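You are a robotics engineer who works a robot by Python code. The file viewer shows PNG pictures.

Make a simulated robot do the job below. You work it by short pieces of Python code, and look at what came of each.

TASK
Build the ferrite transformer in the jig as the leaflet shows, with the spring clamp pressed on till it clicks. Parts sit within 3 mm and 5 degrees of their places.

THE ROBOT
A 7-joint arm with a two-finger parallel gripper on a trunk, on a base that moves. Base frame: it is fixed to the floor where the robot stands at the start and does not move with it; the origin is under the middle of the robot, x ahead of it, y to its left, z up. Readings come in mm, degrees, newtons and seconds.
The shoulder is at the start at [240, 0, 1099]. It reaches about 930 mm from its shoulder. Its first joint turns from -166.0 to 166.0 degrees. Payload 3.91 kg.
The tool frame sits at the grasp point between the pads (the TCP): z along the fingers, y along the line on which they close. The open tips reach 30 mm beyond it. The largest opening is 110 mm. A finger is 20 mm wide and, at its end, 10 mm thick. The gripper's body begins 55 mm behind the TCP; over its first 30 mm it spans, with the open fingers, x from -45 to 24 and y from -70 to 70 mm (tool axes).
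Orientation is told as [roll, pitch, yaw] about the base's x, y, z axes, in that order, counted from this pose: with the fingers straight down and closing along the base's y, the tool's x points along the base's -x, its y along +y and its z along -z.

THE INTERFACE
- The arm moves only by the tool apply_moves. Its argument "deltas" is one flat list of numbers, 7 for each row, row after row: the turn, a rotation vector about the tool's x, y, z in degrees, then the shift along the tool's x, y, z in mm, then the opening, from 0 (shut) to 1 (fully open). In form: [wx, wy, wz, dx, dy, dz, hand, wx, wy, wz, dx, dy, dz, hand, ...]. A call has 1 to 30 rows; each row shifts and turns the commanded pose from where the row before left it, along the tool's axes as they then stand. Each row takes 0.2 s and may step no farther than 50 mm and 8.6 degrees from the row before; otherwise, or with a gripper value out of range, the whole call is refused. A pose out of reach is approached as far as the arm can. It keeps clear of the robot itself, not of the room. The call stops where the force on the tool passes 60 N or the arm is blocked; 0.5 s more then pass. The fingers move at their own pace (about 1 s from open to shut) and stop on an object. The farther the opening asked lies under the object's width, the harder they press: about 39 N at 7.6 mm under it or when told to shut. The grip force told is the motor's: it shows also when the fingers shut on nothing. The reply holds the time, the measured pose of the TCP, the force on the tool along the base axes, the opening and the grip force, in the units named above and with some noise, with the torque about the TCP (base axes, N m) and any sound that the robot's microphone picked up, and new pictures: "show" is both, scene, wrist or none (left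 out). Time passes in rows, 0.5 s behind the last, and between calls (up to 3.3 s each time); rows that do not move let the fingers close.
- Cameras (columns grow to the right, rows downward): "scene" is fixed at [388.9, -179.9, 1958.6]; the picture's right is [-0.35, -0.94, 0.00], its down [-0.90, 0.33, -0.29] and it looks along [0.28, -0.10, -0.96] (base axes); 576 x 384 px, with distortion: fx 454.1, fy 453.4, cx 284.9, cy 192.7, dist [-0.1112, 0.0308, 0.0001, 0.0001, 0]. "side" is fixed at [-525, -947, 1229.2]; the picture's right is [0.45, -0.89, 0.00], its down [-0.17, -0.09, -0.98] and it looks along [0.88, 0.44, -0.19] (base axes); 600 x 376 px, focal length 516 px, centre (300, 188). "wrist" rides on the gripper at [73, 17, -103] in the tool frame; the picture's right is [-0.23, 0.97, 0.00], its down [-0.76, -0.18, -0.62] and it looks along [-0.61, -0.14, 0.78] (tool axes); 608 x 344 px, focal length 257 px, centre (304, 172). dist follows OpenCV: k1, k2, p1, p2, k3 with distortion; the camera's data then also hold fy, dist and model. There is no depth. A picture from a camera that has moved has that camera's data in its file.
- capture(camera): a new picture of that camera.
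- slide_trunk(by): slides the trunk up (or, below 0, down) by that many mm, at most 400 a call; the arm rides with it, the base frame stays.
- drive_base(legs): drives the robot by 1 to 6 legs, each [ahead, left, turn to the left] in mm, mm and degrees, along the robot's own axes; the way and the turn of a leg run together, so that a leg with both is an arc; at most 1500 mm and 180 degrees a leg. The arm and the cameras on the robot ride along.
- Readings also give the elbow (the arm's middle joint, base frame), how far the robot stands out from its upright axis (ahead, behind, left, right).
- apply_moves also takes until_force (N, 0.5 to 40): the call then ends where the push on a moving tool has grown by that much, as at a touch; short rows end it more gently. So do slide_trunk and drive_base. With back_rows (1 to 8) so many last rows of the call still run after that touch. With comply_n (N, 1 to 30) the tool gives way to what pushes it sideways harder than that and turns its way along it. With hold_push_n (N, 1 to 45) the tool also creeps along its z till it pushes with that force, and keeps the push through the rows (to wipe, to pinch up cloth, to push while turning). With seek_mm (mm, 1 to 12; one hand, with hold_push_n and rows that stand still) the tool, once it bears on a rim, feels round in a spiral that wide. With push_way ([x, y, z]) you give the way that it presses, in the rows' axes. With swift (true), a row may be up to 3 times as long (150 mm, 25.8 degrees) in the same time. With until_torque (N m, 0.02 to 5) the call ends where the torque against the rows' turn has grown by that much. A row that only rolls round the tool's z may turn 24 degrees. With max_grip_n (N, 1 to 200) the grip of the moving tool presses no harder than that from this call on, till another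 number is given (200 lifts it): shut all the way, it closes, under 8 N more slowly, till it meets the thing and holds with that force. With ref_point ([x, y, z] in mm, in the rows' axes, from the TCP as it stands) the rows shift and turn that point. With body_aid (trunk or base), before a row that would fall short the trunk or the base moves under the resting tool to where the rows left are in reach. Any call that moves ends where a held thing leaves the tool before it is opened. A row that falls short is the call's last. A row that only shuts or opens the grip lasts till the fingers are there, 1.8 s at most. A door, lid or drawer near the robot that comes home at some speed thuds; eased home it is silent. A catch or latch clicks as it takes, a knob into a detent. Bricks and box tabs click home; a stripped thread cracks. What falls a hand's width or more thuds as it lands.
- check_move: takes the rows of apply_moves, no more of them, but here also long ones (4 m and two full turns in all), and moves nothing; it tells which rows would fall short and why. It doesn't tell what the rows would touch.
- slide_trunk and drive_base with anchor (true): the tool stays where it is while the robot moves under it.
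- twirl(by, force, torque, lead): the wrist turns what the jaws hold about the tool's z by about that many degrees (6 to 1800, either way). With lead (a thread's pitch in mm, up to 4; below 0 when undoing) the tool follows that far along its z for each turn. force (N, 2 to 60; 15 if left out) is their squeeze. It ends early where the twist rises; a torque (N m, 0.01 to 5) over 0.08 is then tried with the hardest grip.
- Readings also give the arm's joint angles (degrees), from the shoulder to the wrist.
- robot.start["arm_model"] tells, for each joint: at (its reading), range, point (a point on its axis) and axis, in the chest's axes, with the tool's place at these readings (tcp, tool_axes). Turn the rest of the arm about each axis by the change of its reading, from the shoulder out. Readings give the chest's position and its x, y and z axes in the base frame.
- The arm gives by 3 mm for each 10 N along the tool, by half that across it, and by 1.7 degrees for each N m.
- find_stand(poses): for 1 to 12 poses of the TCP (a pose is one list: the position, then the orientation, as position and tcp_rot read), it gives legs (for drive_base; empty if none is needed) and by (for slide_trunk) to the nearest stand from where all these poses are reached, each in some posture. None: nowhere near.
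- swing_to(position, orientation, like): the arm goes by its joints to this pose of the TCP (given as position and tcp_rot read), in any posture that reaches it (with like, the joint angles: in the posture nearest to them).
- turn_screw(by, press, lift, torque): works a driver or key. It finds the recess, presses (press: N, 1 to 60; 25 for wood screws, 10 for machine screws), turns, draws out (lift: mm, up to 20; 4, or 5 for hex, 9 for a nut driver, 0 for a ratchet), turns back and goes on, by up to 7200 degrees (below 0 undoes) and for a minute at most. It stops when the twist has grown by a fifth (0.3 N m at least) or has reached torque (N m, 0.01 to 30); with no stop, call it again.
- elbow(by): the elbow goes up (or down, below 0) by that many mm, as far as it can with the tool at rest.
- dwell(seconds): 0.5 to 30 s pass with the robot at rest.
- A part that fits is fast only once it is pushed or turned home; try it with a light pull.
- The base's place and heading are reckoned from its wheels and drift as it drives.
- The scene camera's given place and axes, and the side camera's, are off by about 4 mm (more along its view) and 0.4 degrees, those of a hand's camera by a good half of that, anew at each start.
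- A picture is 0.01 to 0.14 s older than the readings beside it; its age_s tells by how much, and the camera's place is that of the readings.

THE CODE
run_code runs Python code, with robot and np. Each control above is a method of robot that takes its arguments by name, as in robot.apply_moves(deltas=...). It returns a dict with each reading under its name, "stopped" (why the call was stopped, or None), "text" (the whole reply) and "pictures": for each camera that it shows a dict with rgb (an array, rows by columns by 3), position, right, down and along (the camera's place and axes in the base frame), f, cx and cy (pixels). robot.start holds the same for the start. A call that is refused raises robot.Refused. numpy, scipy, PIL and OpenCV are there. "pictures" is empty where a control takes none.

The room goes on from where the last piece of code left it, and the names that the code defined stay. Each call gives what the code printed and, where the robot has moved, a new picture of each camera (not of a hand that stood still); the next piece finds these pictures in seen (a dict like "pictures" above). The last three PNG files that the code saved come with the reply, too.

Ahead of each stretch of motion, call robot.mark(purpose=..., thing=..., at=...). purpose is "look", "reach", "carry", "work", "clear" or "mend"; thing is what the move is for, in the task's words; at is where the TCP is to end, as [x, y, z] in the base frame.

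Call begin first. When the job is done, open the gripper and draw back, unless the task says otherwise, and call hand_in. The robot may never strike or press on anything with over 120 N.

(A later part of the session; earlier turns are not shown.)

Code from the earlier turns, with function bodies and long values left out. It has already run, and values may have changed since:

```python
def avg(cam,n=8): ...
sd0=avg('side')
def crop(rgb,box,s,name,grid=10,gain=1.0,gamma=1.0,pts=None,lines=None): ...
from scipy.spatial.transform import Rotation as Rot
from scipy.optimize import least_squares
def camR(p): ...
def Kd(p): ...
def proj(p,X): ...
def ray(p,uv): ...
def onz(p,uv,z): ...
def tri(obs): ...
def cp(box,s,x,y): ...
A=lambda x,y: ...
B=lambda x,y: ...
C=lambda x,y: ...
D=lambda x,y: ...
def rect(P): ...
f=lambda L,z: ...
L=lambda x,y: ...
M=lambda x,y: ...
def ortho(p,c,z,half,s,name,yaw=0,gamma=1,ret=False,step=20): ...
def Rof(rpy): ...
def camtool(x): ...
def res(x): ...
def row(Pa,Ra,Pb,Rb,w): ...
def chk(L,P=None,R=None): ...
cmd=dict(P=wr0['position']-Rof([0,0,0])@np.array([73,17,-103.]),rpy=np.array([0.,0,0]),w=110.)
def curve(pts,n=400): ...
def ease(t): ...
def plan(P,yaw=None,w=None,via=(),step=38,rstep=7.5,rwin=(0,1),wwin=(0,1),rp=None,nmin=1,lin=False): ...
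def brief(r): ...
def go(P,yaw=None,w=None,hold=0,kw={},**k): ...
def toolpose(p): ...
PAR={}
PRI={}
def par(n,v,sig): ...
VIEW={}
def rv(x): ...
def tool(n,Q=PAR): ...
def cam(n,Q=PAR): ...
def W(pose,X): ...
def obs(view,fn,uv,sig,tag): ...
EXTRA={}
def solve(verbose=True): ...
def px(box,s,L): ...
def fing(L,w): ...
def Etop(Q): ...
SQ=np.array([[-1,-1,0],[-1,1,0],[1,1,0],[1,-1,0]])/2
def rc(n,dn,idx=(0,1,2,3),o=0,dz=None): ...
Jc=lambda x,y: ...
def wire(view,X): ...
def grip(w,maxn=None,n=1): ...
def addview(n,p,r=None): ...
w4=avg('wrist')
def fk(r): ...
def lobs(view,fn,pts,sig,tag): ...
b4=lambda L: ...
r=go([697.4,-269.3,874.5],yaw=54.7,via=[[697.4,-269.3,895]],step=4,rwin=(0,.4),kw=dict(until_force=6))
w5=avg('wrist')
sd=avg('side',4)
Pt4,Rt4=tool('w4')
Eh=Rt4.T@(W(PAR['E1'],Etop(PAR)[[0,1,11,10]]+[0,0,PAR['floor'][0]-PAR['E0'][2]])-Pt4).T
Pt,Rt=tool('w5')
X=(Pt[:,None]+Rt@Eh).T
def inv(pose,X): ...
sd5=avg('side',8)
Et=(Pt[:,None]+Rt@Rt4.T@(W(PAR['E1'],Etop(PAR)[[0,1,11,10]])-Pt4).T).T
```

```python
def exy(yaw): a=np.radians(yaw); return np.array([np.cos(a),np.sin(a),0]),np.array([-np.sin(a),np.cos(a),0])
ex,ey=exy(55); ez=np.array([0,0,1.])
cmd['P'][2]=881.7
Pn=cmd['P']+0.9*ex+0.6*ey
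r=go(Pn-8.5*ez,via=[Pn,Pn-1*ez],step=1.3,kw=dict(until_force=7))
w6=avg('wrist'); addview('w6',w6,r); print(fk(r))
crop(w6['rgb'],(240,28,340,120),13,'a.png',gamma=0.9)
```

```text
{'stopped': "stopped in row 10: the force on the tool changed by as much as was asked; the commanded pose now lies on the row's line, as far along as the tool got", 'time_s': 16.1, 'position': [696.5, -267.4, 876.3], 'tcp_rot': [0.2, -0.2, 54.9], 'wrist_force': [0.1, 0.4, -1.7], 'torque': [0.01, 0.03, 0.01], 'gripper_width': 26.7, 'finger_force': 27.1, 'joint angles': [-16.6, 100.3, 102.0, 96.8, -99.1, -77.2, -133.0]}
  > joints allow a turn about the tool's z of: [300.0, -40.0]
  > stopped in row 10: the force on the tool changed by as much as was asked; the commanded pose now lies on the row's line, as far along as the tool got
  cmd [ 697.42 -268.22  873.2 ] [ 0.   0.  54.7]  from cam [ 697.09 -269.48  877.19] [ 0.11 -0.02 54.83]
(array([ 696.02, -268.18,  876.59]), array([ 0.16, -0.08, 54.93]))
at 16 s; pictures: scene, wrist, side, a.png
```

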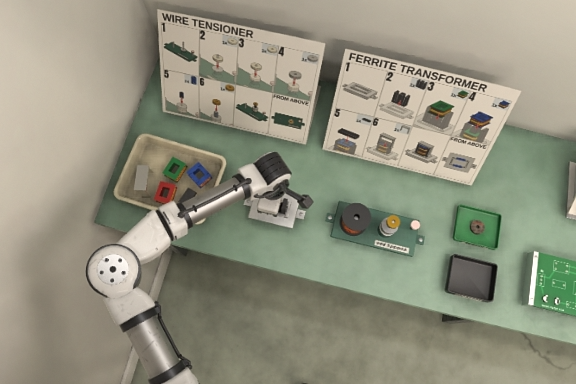

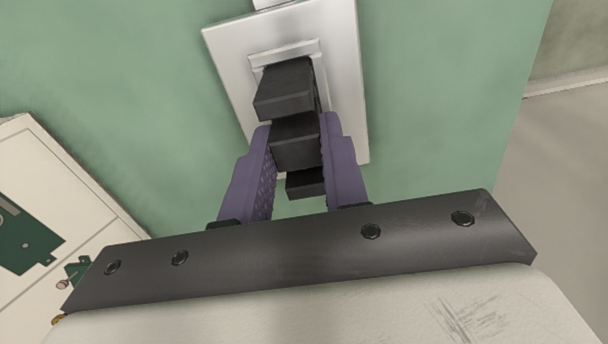

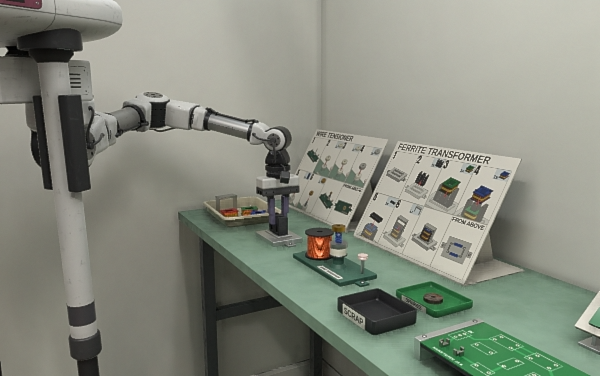

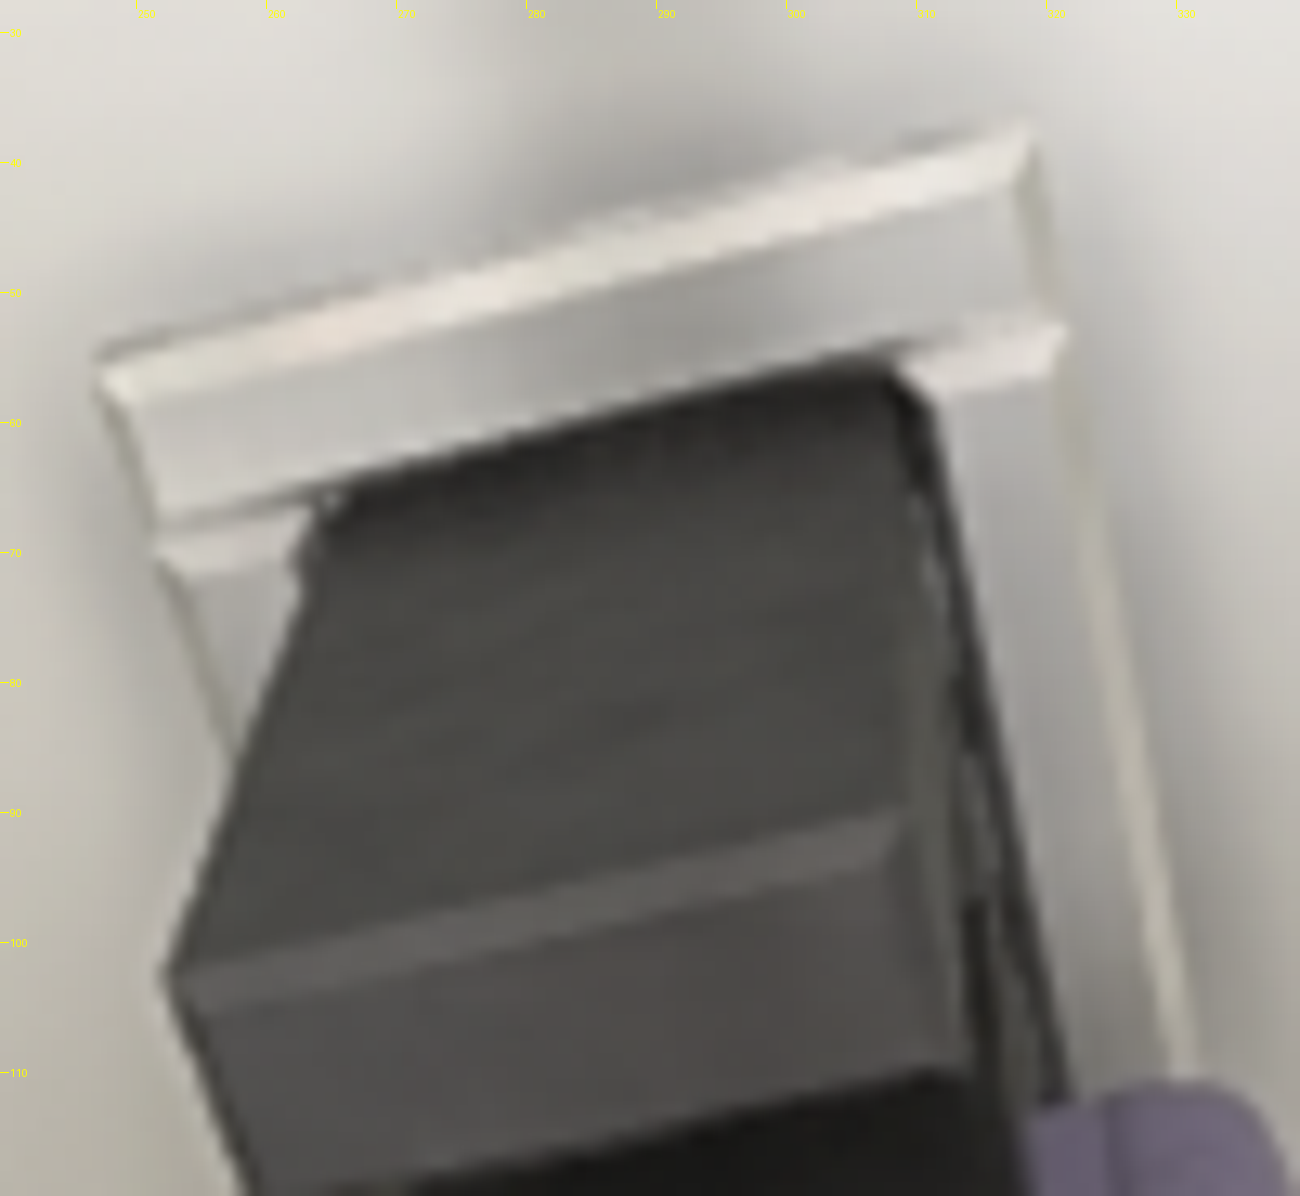

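```python
cmd['P'][2]=877.1
robot.mark(purpose='clear',thing='E core',at=[697,-268,925])
r=grip(44)
w7=avg('wrist'); addview('w7',w7,r)
robot.mark(purpose='reach',thing='green bobbin',at=[895,-48,836])
r=go([856,-93,915],yaw=41,w=60,via=[[697.4,-268.2,955],[790,-165,945]],step=36,wwin=(.3,.8),rwin=(.25,1))
w8=avg('wrist'); addview('w8',w8,r); sc8=avg('scene'); sd8=avg('side')
crop(w7['rgb'],(195,20,385,210),7,'a.png',gamma=.7)
crop(w8['rgb'],(215,0,445,150),6,'b.png',gamma=.7)
crop(sc8['rgb'],(238,178,312,234),16,'c.png',gamma=.8)
```

```text
{'stopped': None, 'time_s': 16.6, 'position': [696.9, -268.8, 876.0], 'tcp_rot': [0.2, -0.2, 54.9], 'wrist_force': [0.4, -0.9, 0.5], 'torque': [-0.01, 0.02, -0.03], 'gripper_width': 43.7, 'finger_force': 0.0, 'joint angles': [-16.5, 100.3, 102.0, 96.7, -99.1, -77.2, -133.1]}
  > mean force: [0.04, 0.21, -0.7]
  > joints allow a turn about the tool's z of: [300.0, -40.0]
{'stopped': None, 'time_s': 19.7, 'position': [854.8, -91.6, 915.3], 'tcp_rot': [0.1, 0.1, 40.9], 'wrist_force': [-0.8, 1.1, 0.2], 'torque': [0.01, -0.05, -0.02], 'gripper_width': 58.6, 'finger_force': 0.1, 'joint angles': [-27.3, 98.3, 98.4, 72.3, -100.7, -84.8, -84.8]}
  > joints allow a turn about the tool's z of: [250.0, -90.0]
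  cmd [856. -93. 915.] [ 0.  0. 41.]  from cam [854.87 -91.94 914.66] [ 0.09  0.33 40.88]
at 20 s; pictures: scene, wrist, side, a.png, b.png, c.png
```

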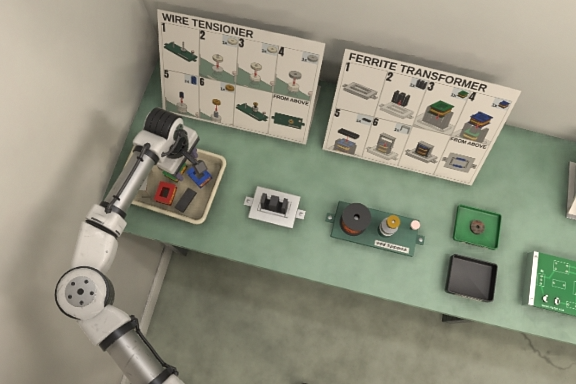

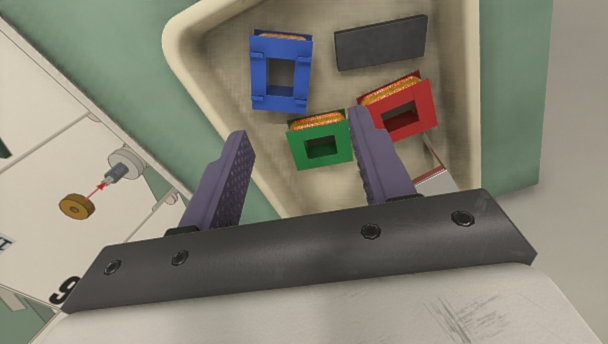

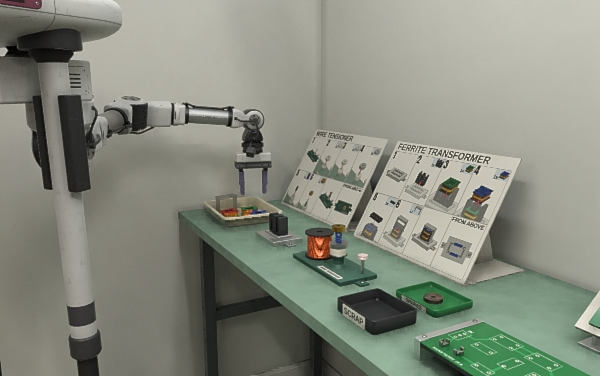

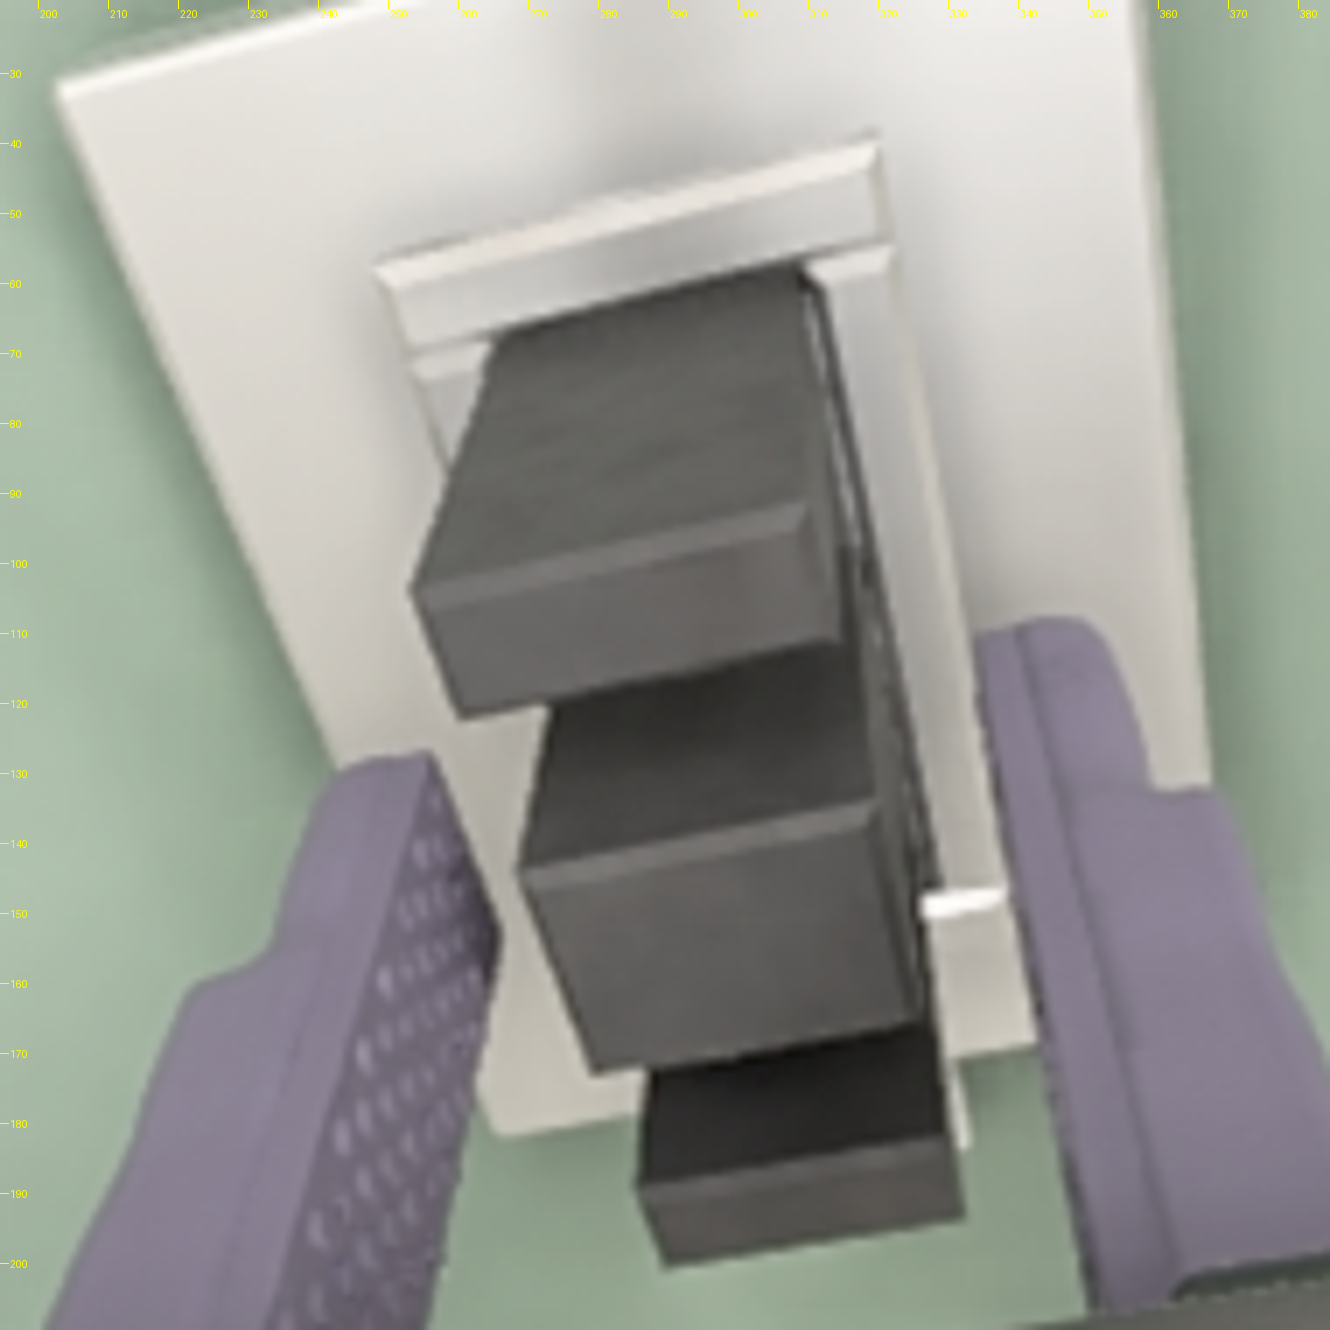

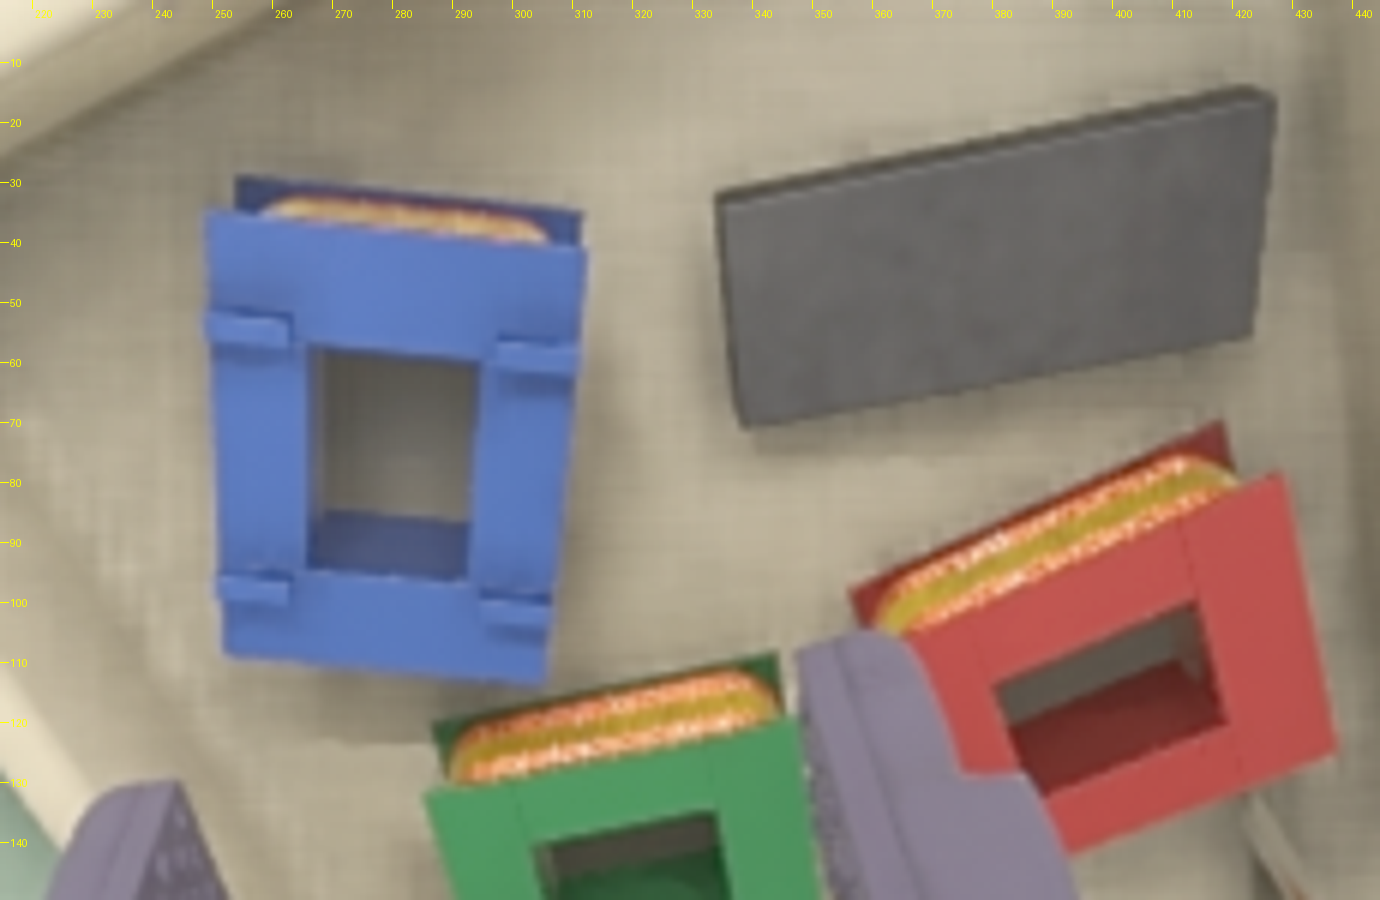

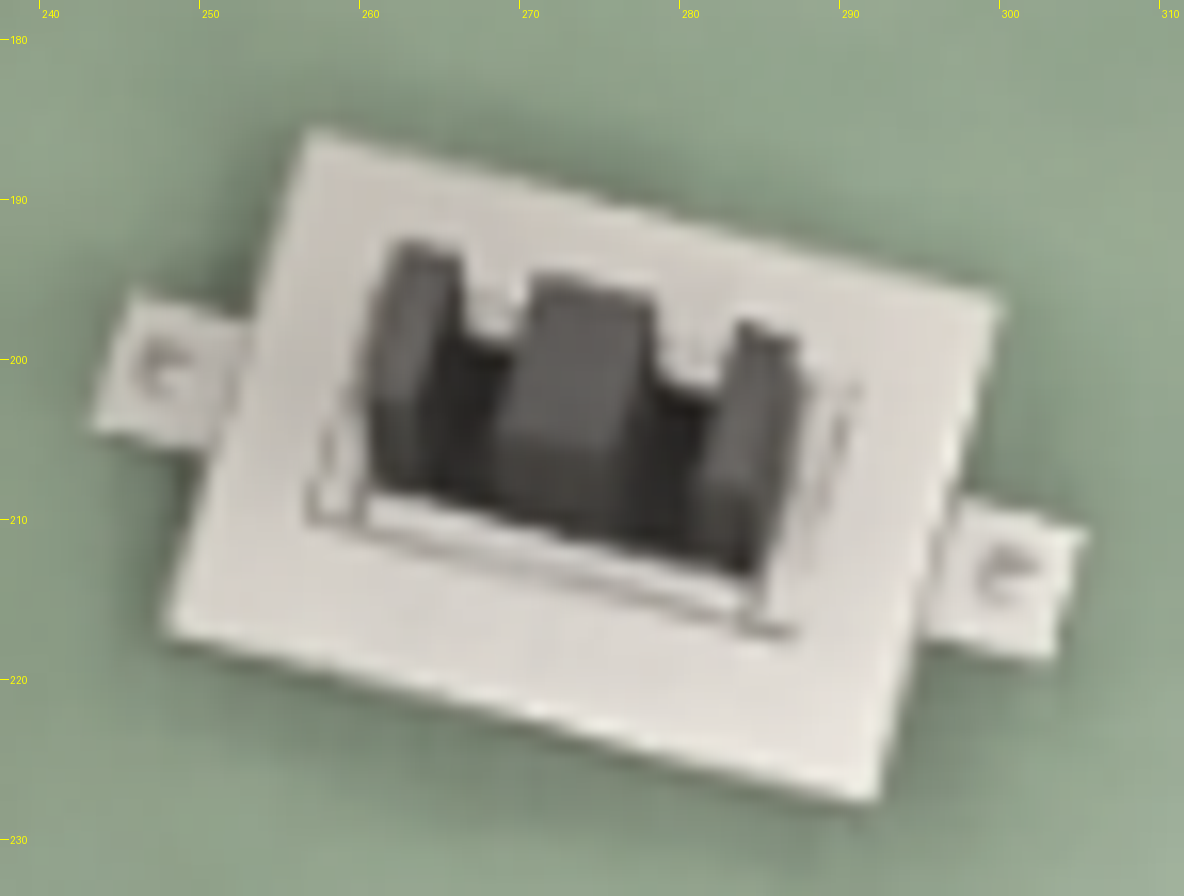

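```python
crop(w8['rgb'],(275,100,375,180),12,'a.png',gamma=.7)
```

```text
at 20 s; pictures: a.png
```

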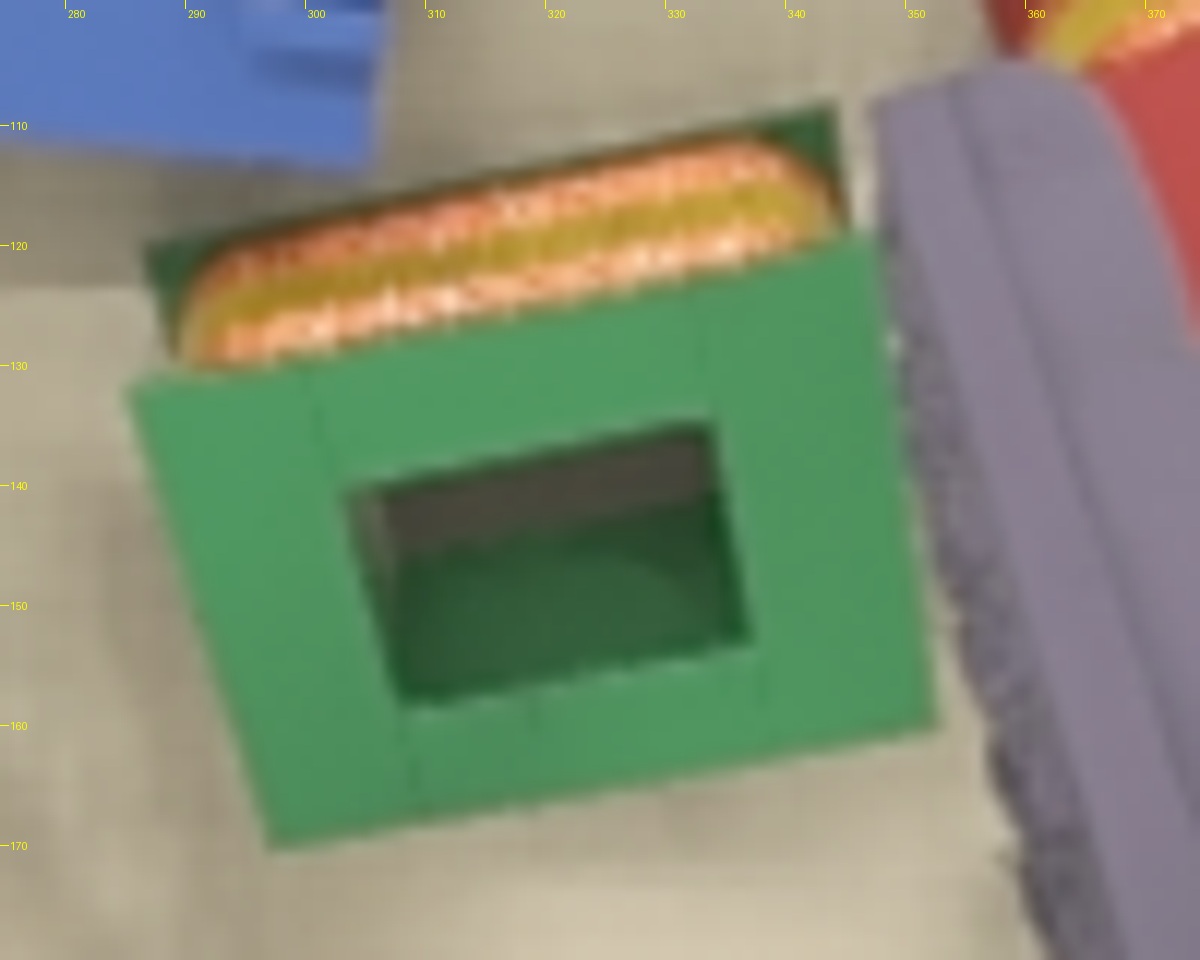

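```python
for n in PRI:
    if n.startswith('v_'): PRI[n]=(PRI[n][0],np.array([.6]*3+[.1]*3))
def addview(n,p,r=None):
    Pt,Rt=toolpose(p)
    if r is not None:
        Pt=(Pt+np.array(r['position']))/2; Rt=Rot.from_matrix([Rt,Rof(r['tcp_rot'])]).mean().as_matrix()
    VIEW[n]=dict(P=Pt,R=Rt,rgb=p['rgb'],cmd={k:np.copy(v) for k,v in cmd.items()},r=r); par('v_'+n,[0]*6,[.6]*3+[.1]*3)
g8=lambda L:px((275,100),12,L); b8=lambda L:px((215,0),6,L); a7=lambda L:px((195,20),7,L)
fl=lambda n:(lambda Q:Q['floor'][0]-Q[n][2])
obs('w8',rc('G0','Gd'),g8([(121,385),(872,226),(943,729),(266,856)]),.4,'G')
obs('w8',rc('G0','Gd',o=2),g8([(340,490),(715,418),(754,643),(400,712)]),.4,'Gh')
obs('w8',rc('G0','Gd',(0,1),dz=fl('G0')),g8([(140,243),(838,99)]),.4,'Gb')
# blue: frame yaw 111 (ex short side, toward picture right; ey toward picture top)
par('B0',[853,-109,820,111],[20]*4)
obs('w8',rc('B0','Gd'),b8([(223,656),(204,209),(589,247),(546,686)]),.4,'B')
obs('w8',rc('B0','Gd',o=2),b8([(305,570),(306,344),(480,361),(469,583)]),.4,'Bh')
obs('w8',rc('B0','Gd',(1,2),dz=fl('B0')),b8([(234,174),(584,210)]),.4,'Bb')
obs('scene',rc('B0','Gd'),[A(885,340),A(1008,480),A(890,582),A(764,440)],.6,'B')
par('R0',[838,-9,820,56],[20]*4)
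obs('w8',rc('R0','Gd',(1,2)),b8([(1283,469),(1340,751)]),.4,'R')
obs('w8',rc('R0','Gd',(0,1,2),o=2),b8([(992,685),(1198,599),(1228,722)]),.4,'Rh')
obs('w8',rc('R0','Gd',(0,1),dz=fl('R0')),b8([(847,590),(1224,419)]),.4,'Rb')
obs('w2',rc('R0','Gd',(3,)),px((220,0),5,[(928,119)]),.5,'R'); obs('w2',rc('R0','Gd',(3,),dz=lambda Q:fl('R0')(Q)+1),px((220,0),5,[(868,82)]),.7,'Rb')
obs('w1',rc('R0','Gd',(2,3)),px((240,0),7,[(1320,16),(797,141)]),.5,'R')
obs('scene',rc('R0','Gd'),[A(652,563),A(588,745),A(438,715),A(503,530)],.6,'R')
par('I0',[800,-54,809,38.4],[20]*4); par('Id',[26.8,64.5],[3,3])
obs('w8',rc('I0','Id'),b8([(713,203),(1278,96),(1253,339),(739,431)]),.5,'I')
obs('w8',rc('I0','Id',(0,1),dz=fl('I0')),b8([(714,190),(1254,83)]),.6,'Ib')
obs('scene',rc('I0','Id',(1,2,3)),[A(722,840),A(647,795),A(783,595)],.6,'I')
EXTRA['Idim']=lambda Q:(Q['Id']-Q['Ed'][[1,0]])/.7
par('E2',[697,-268,867,55],[20]*4)
obs('w7',lambda Q:W(Q['E2'],Etop(Q)),a7([(408,592),(810,499),(458,724),(843,638),(515,871),(879,797),(593,1079),(924,1020),(634,1188),(951,1133),(665,1273),(967,1220)]),.6,'Etop')
obs('w7',rc('J','Jd',(0,3)),a7([(52,86),(494,1138)]),.5,'J')
lobs('w7',rc('J','Jd',(1,2)),a7([(1144,3),(1213,780)]),.5,'Jb'); lobs('w7',rc('J','Jd',(2,3)),a7([(1030,1044)]),.5,'Jd')
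obs('scene',lambda Q:W(Q['E2'],Etop(Q)[[10,0,4,6]]),[Jc(395,236),Jc(802,334),Jc(655,294),Jc(532,267)],.4,'E2')
EXTRA['Eh']=lambda Q:((Q['E2'][2]-Q['J'][2]-.7)-(Q['E0'][2]-Q['floor'][0]))/.7
import time; t=time.time(); solve(); print(time.time()-t)
print(inv(PAR['G0'],rc('R0','Gd')(PAR)), inv(PAR['G0'],rc('B0','Gd')(PAR)), inv(PAR['G0'],rc('C0','Cd')(PAR)))
print(tool('w8')[0]-cmd['P'], tool('w7')[0], inv(PAR['J'],PAR['E2'][:3]))
```

```text
wc [ 0.93  3.5   1.23  0.16 -0.01 -0.12] +- [0.56 0.33 0.93 0.09 0.13 0.1 ]
scene [-0.56 -1.61 -0.07 -0.04 -0.25 -0.27] +- [3.3  3.55 2.87 0.17 0.17 0.11]
side [ 0.4  -0.19 -0.97 -0.03  0.27 -0.22] +- [5.4  3.95 3.64 0.27 0.22 0.15]
fing [ 9.74 29.9   0.36] +- [0.17 0.49 0.28]
floor [800.29] +- [1.22]
E0 [946.83  -9.06 854.92  55.74] +- [0.64 0.56 1.14 0.19]
Ed [64.75 26.89  9.96 20.01] +- [0.36 0.15 0.14 0.23]
C0 [880.13  31.73 859.75  67.5 ] +- [0.55 0.71 1.22 0.22]
Cd [31.18 68.95] +- [0.3  0.41]
G0 [890.32 -52.28 822.06  40.99] +- [0.56 0.5  1.2  0.2 ]
Gd [43.63 54.13 20.69 27.67] +- [0.23 0.24 0.21 0.19]
J [ 697.23 -268.24  811.08   54.87] +- [0.53 0.52 1.15 0.15]
Jd [118.8   89.02] +- [0.5 0.4]
Pd [81.11 44.69] +- [0.52 0.43]
E1 [ 697.11 -267.98  893.53   55.84] +- [0.57 0.55 1.21 0.34]
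B0 [ 851.54 -110.17  822.67  112.91] +- [0.57 0.51 1.29 0.24]
R0 [834.29  -9.3  822.15  54.82] +- [0.53 0.58 1.21 0.25]
I0 [799.47 -53.59 808.74  37.99] +- [0.58 0.61 1.52 0.28]
Id [27.03 65.18] +- [0.34 0.42]
E2 [ 697.72 -268.3   866.5    55.06] +- [0.58 0.55 1.13 0.24]
[('tool', 'f110', 0.2), ('tool', 'f42', 0.14), ('w1', 'Etop', 0.21), ('w1', 'Ebot', 0.19), ('scene', 'Etop', 0.46), ('scene', 'Ebot', 0.14), ('side', 'Etop', 0.16), ('w1', 'C', 0.33), ('scene', 'C', 0.15), ('side', 'C', 0.28), ('scene', 'G', 0.36), ('w1', 'G', 0.15), ('w1', 'Gh', 0.12), ('scene', 'J', 0.2), ('side', 'J', 0.22), ('w0', 'J', 0.19), ('w2', 'Etop', 0.31), ('w2', 'Ebot', 0.23), ('w2', 'C', 0.31), ('w2', 'G', 0.08), ('w2', 'Gh', 0.23), ('w4', 'J', 0.6), ('w4', 'P', 0.63), ('scene', 'P', 0.47), ('w4', 'Etop', 0.25), ('w4', 'Ebot', 0.19), ('w5', 'J', 0.64), ('w5', 'P', 0.83), ('w8', 'G', 0.3), ('w8', 'Gh', 0.23), ('w8', 'Gb', 0.15), ('w8', 'B', 0.21), ('w8', 'Bh', 0.21), ('w8', 'Bb', 0.15), ('scene', 'B', 0.45), ('w8', 'R', 0.26), ('w8', 'Rh', 0.27), ('w8', 'Rb', 0.22), ('w2', 'R', 0.08), ('w2', 'Rb', 0.62), ('w1', 'R', 0.31), ('scene', 'R', 0.51), ('w8', 'I', 0.29), ('w8', 'Ib', 0.31), ('scene', 'I', 0.31), ('w7', 'Etop', 0.22), ('w7', 'J', 0.42), ('scene', 'E2', 0.24)]
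6.856583118438721
[[-28.82  37.69   0.09]
 [-41.76  90.26   0.09]
 [  0.61 100.69   0.09]
 [ 13.55  48.12   0.09]] [[-48.29 -47.4    0.61]
 [-99.75 -30.59   0.61]
 [-86.2   10.88   0.61]
 [-34.74  -5.92   0.61]] [[ 48.85  32.28  37.69]
 [ 18.08  93.98  37.69]
 [ 45.98 107.9   37.69]
 [ 76.75  46.19  37.69]]
[-1.01  1.32 -0.67] [ 697.02 -269.6   876.33] [[ 0.24 -0.44 55.42]]
at 20 s; pictures: none, as the robot has not moved
```

```python
from scipy.ndimage import map_coordinates
def edgepts(c,rgb,seg,rng=3.,n=None,trim=.12):
    a,b=proj(c,seg); Ln=np.linalg.norm(b-a); t=(b-a)/Ln; nn=np.array([-t[1],t[0]])
    n=n or max(2,int(Ln/7)); out=[]; o=np.arange(-rng-1,rng+1.01,.25); img=(rgb/255.)**1.0
    for u in np.linspace(trim,1-trim,n+1)[:-1]+(1-2*trim)/n/2:
        p=a+u*(b-a); al=np.linspace(-.5,.5,7)*Ln*(1-2*trim)/n
        G=p[None,None]+o[:,None,None]*nn+al[None,:,None]*t
        if G[...,0].min()<0 or G[...,1].min()<0 or G[...,0].max()>rgb.shape[1]-1 or G[...,1].max()>rgb.shape[0]-1: continue
        pr=np.stack([map_coordinates(img[...,k],[G[...,1],G[...,0]],order=1).mean(1) for k in range(3)],1)
        g=np.linalg.norm(pr[6:]-pr[:-6],axis=1); oo=o[3:-3]; i=np.argmax(g)
        if i==0 or i==len(g)-1 or g[i]<0.02: continue
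        m=(np.abs(oo-oo[i])<=.75); wgt=np.clip(g-.6*g[i],0,None)*m
        out.append(p+nn*(wgt@oo)/wgt.sum())
    return np.array(out).reshape(-1,2)
def track(c,rgb,segfn,x0,sig,rngs=(4,2.5,1.5)):
    x=np.array(x0,float); x0=x.copy()
    for rg in rngs:
        P=[edgepts(c,rgb,s,rg) for s in segfn(x)]
        def F(x):
            o=[]
            for s,p in zip(segfn(x),P):
                a,b=proj(c,s); t=(b-a)/np.linalg.norm(b-a); o.append((p-a)@[-t[1],t[0]]/.4)
            return np.r_[np.concatenate(o),(x-x0)/np.array(sig)]
        s=least_squares(F,x,loss='soft_l1'); x=s.x
    return x,np.concatenate(P),float(np.median(np.abs(s.fun[:-len(x)]))*.4)
def loop(X): return [X[[i,(i+1)%len(X)]] for i in range(len(X))]
def bobsegs(x): return loop(W(x,SQ*[*PAR['Gd'][:2],0]))+loop(W(x,SQ*[*PAR['Gd'][2:],0]))
gx,gy=exy(41)
Pg=np.r_[PAR['G0'][:2],0]+2*gx
robot.mark(purpose='reach',thing='green bobbin',at=[float(Pg[0]),float(Pg[1]),834])
r=go(Pg+[0.5,-0.5,862],via=[Pg+[0,0,900]],step=22)
w9=avg('wrist'); addview('w9',w9,r)
x,pts,e=track(cam('w9'),w9['rgb'],lambda x:[bobsegs(x)[i] for i in(0,2,4,5,6,7)],PAR['G0'],[3,3,.7,2]); print(x,e)
print('TCP in green frame',inv(x,tool('w9')[0]))
crop(w9['rgb'],(215,50,445,190),6,'a.png',gamma=.7,pts=pts,lines=[wire('w9',s) for s in bobsegs(x)])
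```

```text
{'stopped': None, 'time_s': 21.3, 'position': [892.5, -49.3, 859.2], 'tcp_rot': [0.1, 0.2, 41.0], 'wrist_force': [0.5, -0.5, 0.3], 'torque': [0.01, -0.02, 0.02], 'gripper_width': 58.6, 'finger_force': 0.2, 'joint angles': [-25.5, 93.1, 101.2, 61.1, -98.4, -81.9, -75.6]}
  > joints allow a turn about the tool's z of: [240.0, -100.0]
  cmd [892.33 -51.46 862.  ] [ 0.  0. 41.]  from cam [892.2  -51.25 860.41] [ 0.15  0.2  40.84]
[890.52 -51.72 822.28  41.02] 0.0764325475461254
TCP in green frame [[ 2.33 -0.11 37.53]]
at 21 s; pictures: scene, wrist, side, a.png
```

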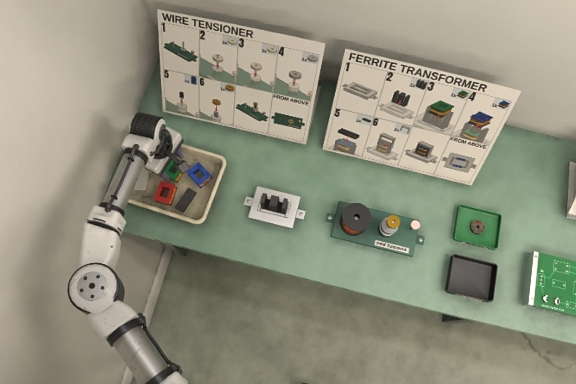

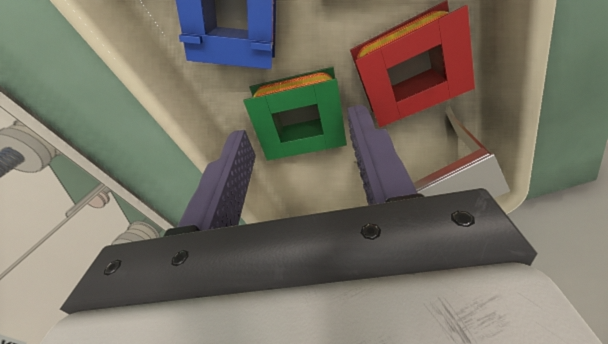

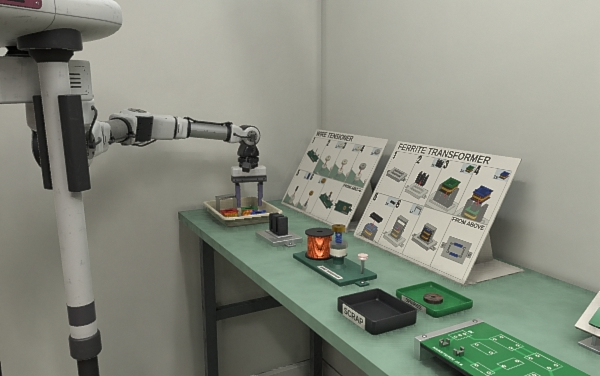

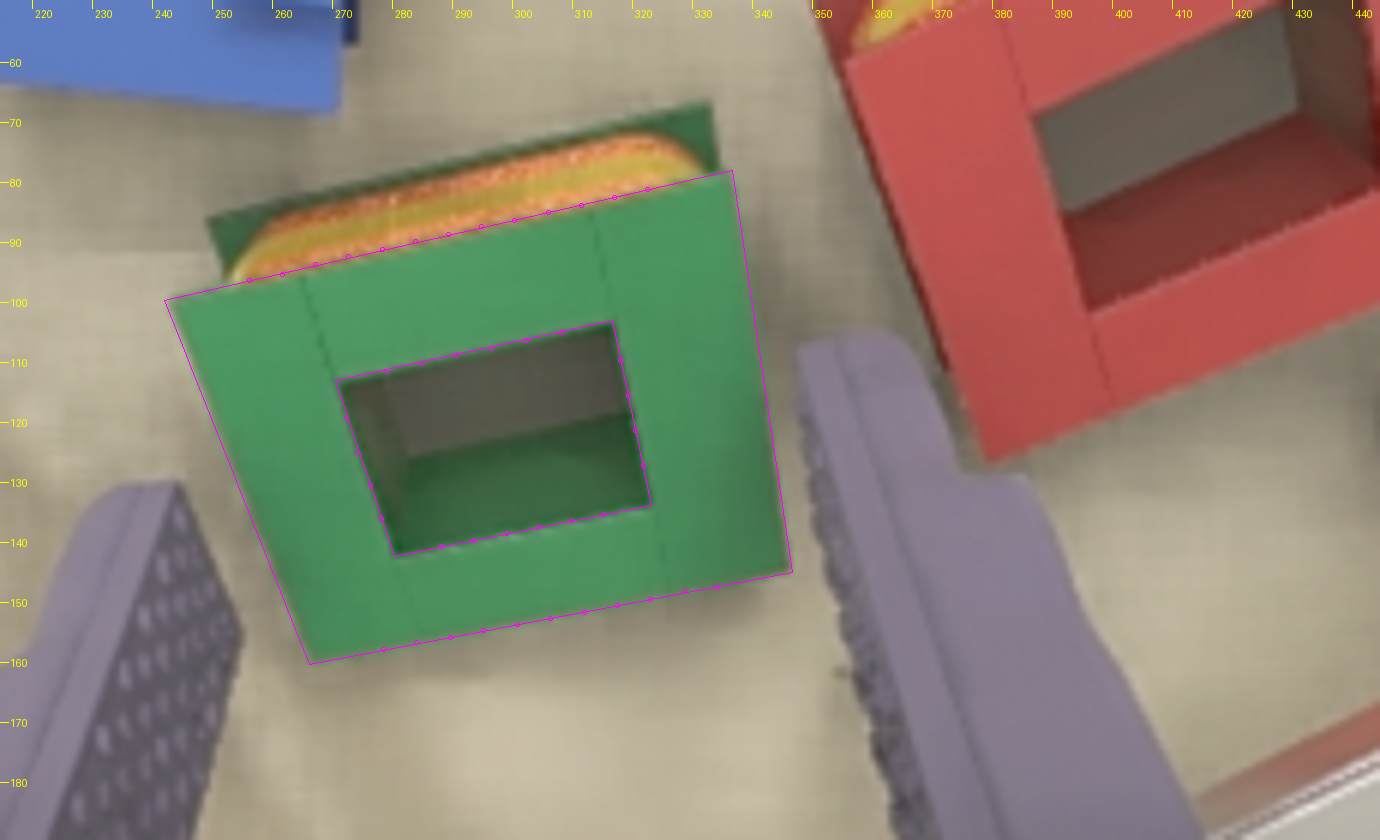

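```python
r=go(cmd['P']-24.3*ez,step=9)
w10=avg('wrist',4); addview('w10',w10,r)
if abs(r['wrist_force'][2])<3:
    r=grip(0,22)
    w11=avg('wrist'); addview('w11',w11,r)
    x,pts,e=track(cam('w11'),w11['rgb'],lambda x:[bobsegs(x)[i] for i in(0,2,4,5,6,7)],PAR['G0'],[3,3,.7,2]); print(x,e)
    print('TCP in green frame',inv(x,tool('w11')[0])); xg11=x
    crop(w11['rgb'],(215,50,445,190),6,'a.png',gamma=.7,pts=pts,lines=[wire('w11',s) for s in bobsegs(x)])
```

```text
{'stopped': None, 'time_s': 22.4, 'position': [892.8, -52.6, 835.1], 'tcp_rot': [0.1, 0.1, 40.8], 'wrist_force': [0.8, 0.0, 1.1], 'torque': [0.02, -0.01, -0.03], 'gripper_width': 58.6, 'finger_force': 0.1, 'joint angles': [-25.2, 90.9, 101.7, 60.5, -96.8, -80.5, -75.6]}
  > joints allow a turn about the tool's z of: [240.0, -100.0]
  cmd [892.33 -51.46 837.7 ] [ 0.  0. 41.]  from cam [891.69 -52.94 835.41] [ 0.13  0.36 40.86]
{'stopped': None, 'time_s': 23.6, 'position': [892.9, -52.6, 835.2], 'tcp_rot': [0.1, 0.1, 40.8], 'wrist_force': [0.2, -0.7, -0.6], 'torque': [0.03, 0.01, 0.0], 'gripper_width': 53.4, 'finger_force': 22.6, 'joint angles': [-25.2, 90.9, 101.7, 60.5, -96.8, -80.5, -75.6]}
  > mean force: [0.14, 0.26, 0.04]
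  > joints allow a turn about the tool's z of: [240.0, -100.0]
[891.07 -54.06 821.73  40.89] 0.06086566694781799
TCP in green frame [[ 1.78  0.16 13.63]]
at 24 s; pictures: scene, wrist, side, a.png
```

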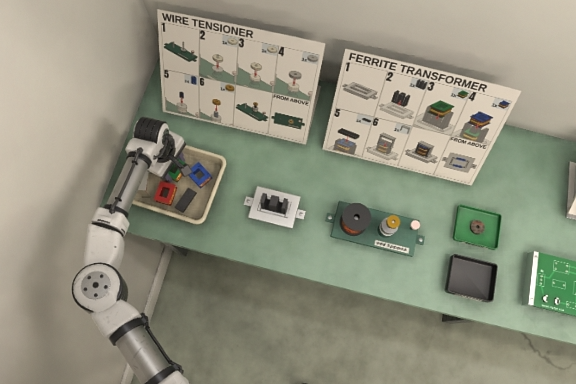

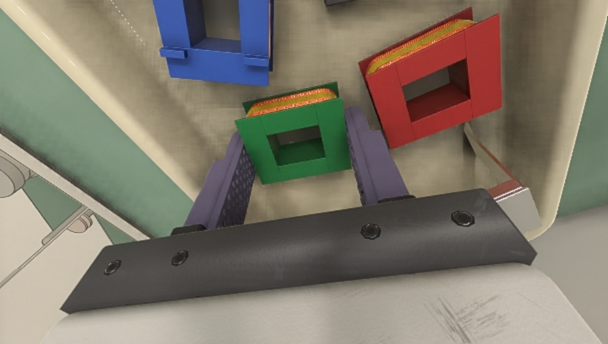

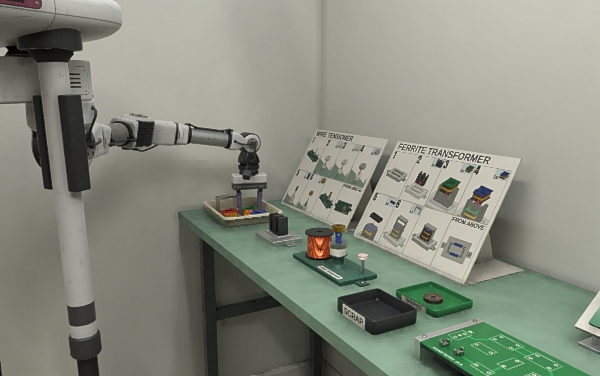

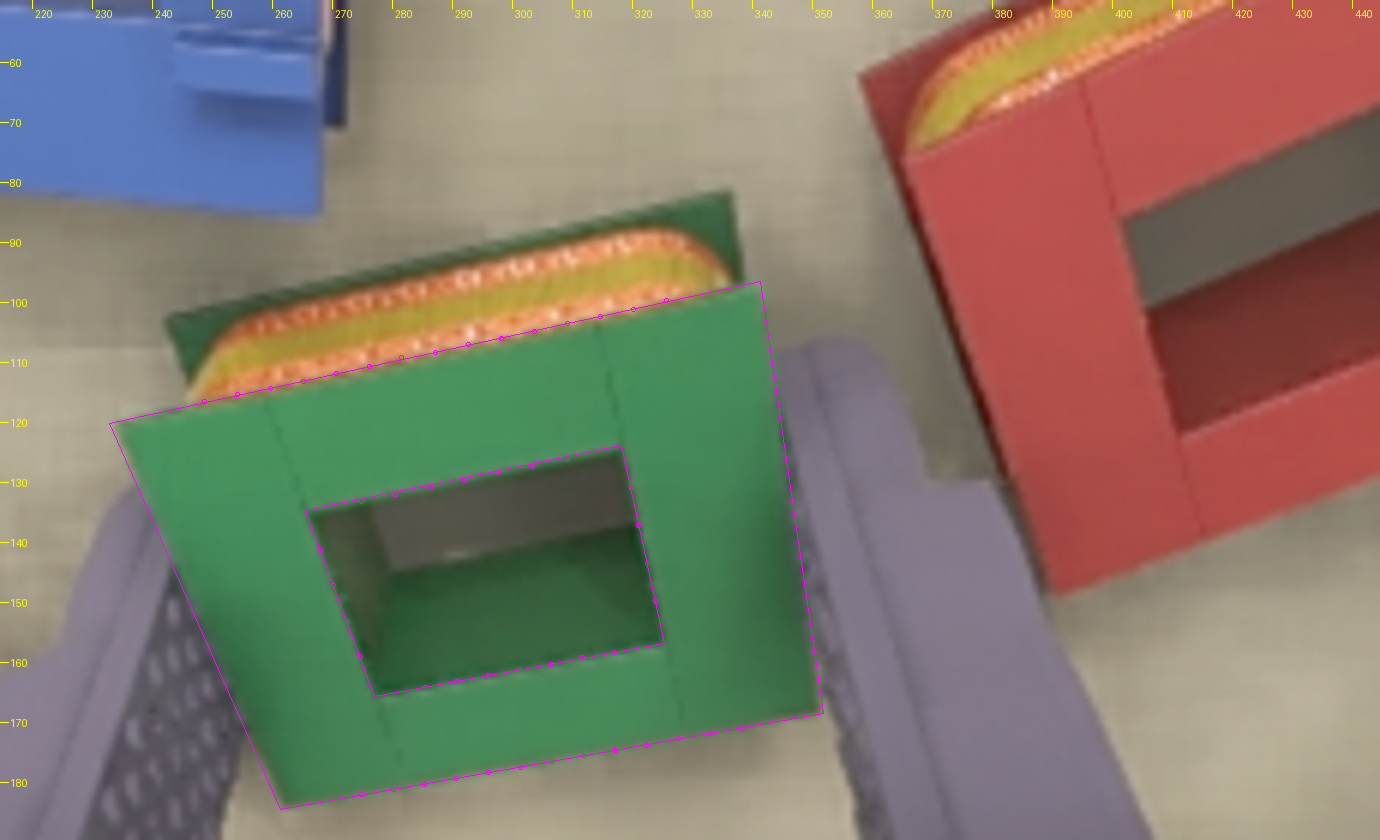

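```python
Pj=np.r_[PAR['E2'][:2],0]+1.8*ex+0.15*ey
robot.mark(purpose='carry',thing='green bobbin',at=[float(Pj[0]),float(Pj[1]),858])
r=go(Pj+[0.3,0,913],yaw=55.1,via=[cmd['P']*[1,1,0]+[0,0,945],Pj+[0,0,950]],step=36,rwin=(.2,.85))
w12=avg('wrist'); addview('w12',w12,r)
xg=np.r_[tool('w12')[0]-1.8*ex-13.6*ez,55]
xg,pts,e=track(cam('w12'),w12['rgb'],lambda x:[bobsegs(x)[i] for i in(0,2,4,5,6,7)],xg,[3,3,.3,2]); print(xg,e,inv(xg,tool('w12')[0]))
crop(w12['rgb'],(205,0,385,200),7,'a.png',gamma=.7,pts=np.r_[pts,wire('w12',np.r_[W(PAR['E2'],Etop(PAR)),rc('J','Jd')(PAR),rc('J','Pd')(PAR)])])
```

```text
{'stopped': None, 'time_s': 27.0, 'position': [698.1, -266.4, 913.0], 'tcp_rot': [-0.1, 0.2, 54.9], 'wrist_force': [0.5, -0.4, -0.6], 'torque': [0.02, 0.0, 0.02], 'gripper_width': 53.4, 'finger_force': 22.5, 'joint angles': [-17.7, 102.8, 98.9, 97.0, -101.9, -79.7, -132.1]}
  > joints allow a turn about the tool's z of: [300.0, -50.0]
  cmd [ 698.93 -266.73  913.  ] [ 0.   0.  55.1]  from cam [ 698.94 -266.49  912.16] [-0.01  0.27 54.76]
[ 697.77 -267.91  898.73   54.96] 0.11341282873255383 [[ 1.62  0.22 13.85]]
at 27 s; pictures: scene, wrist, side, a.png
```

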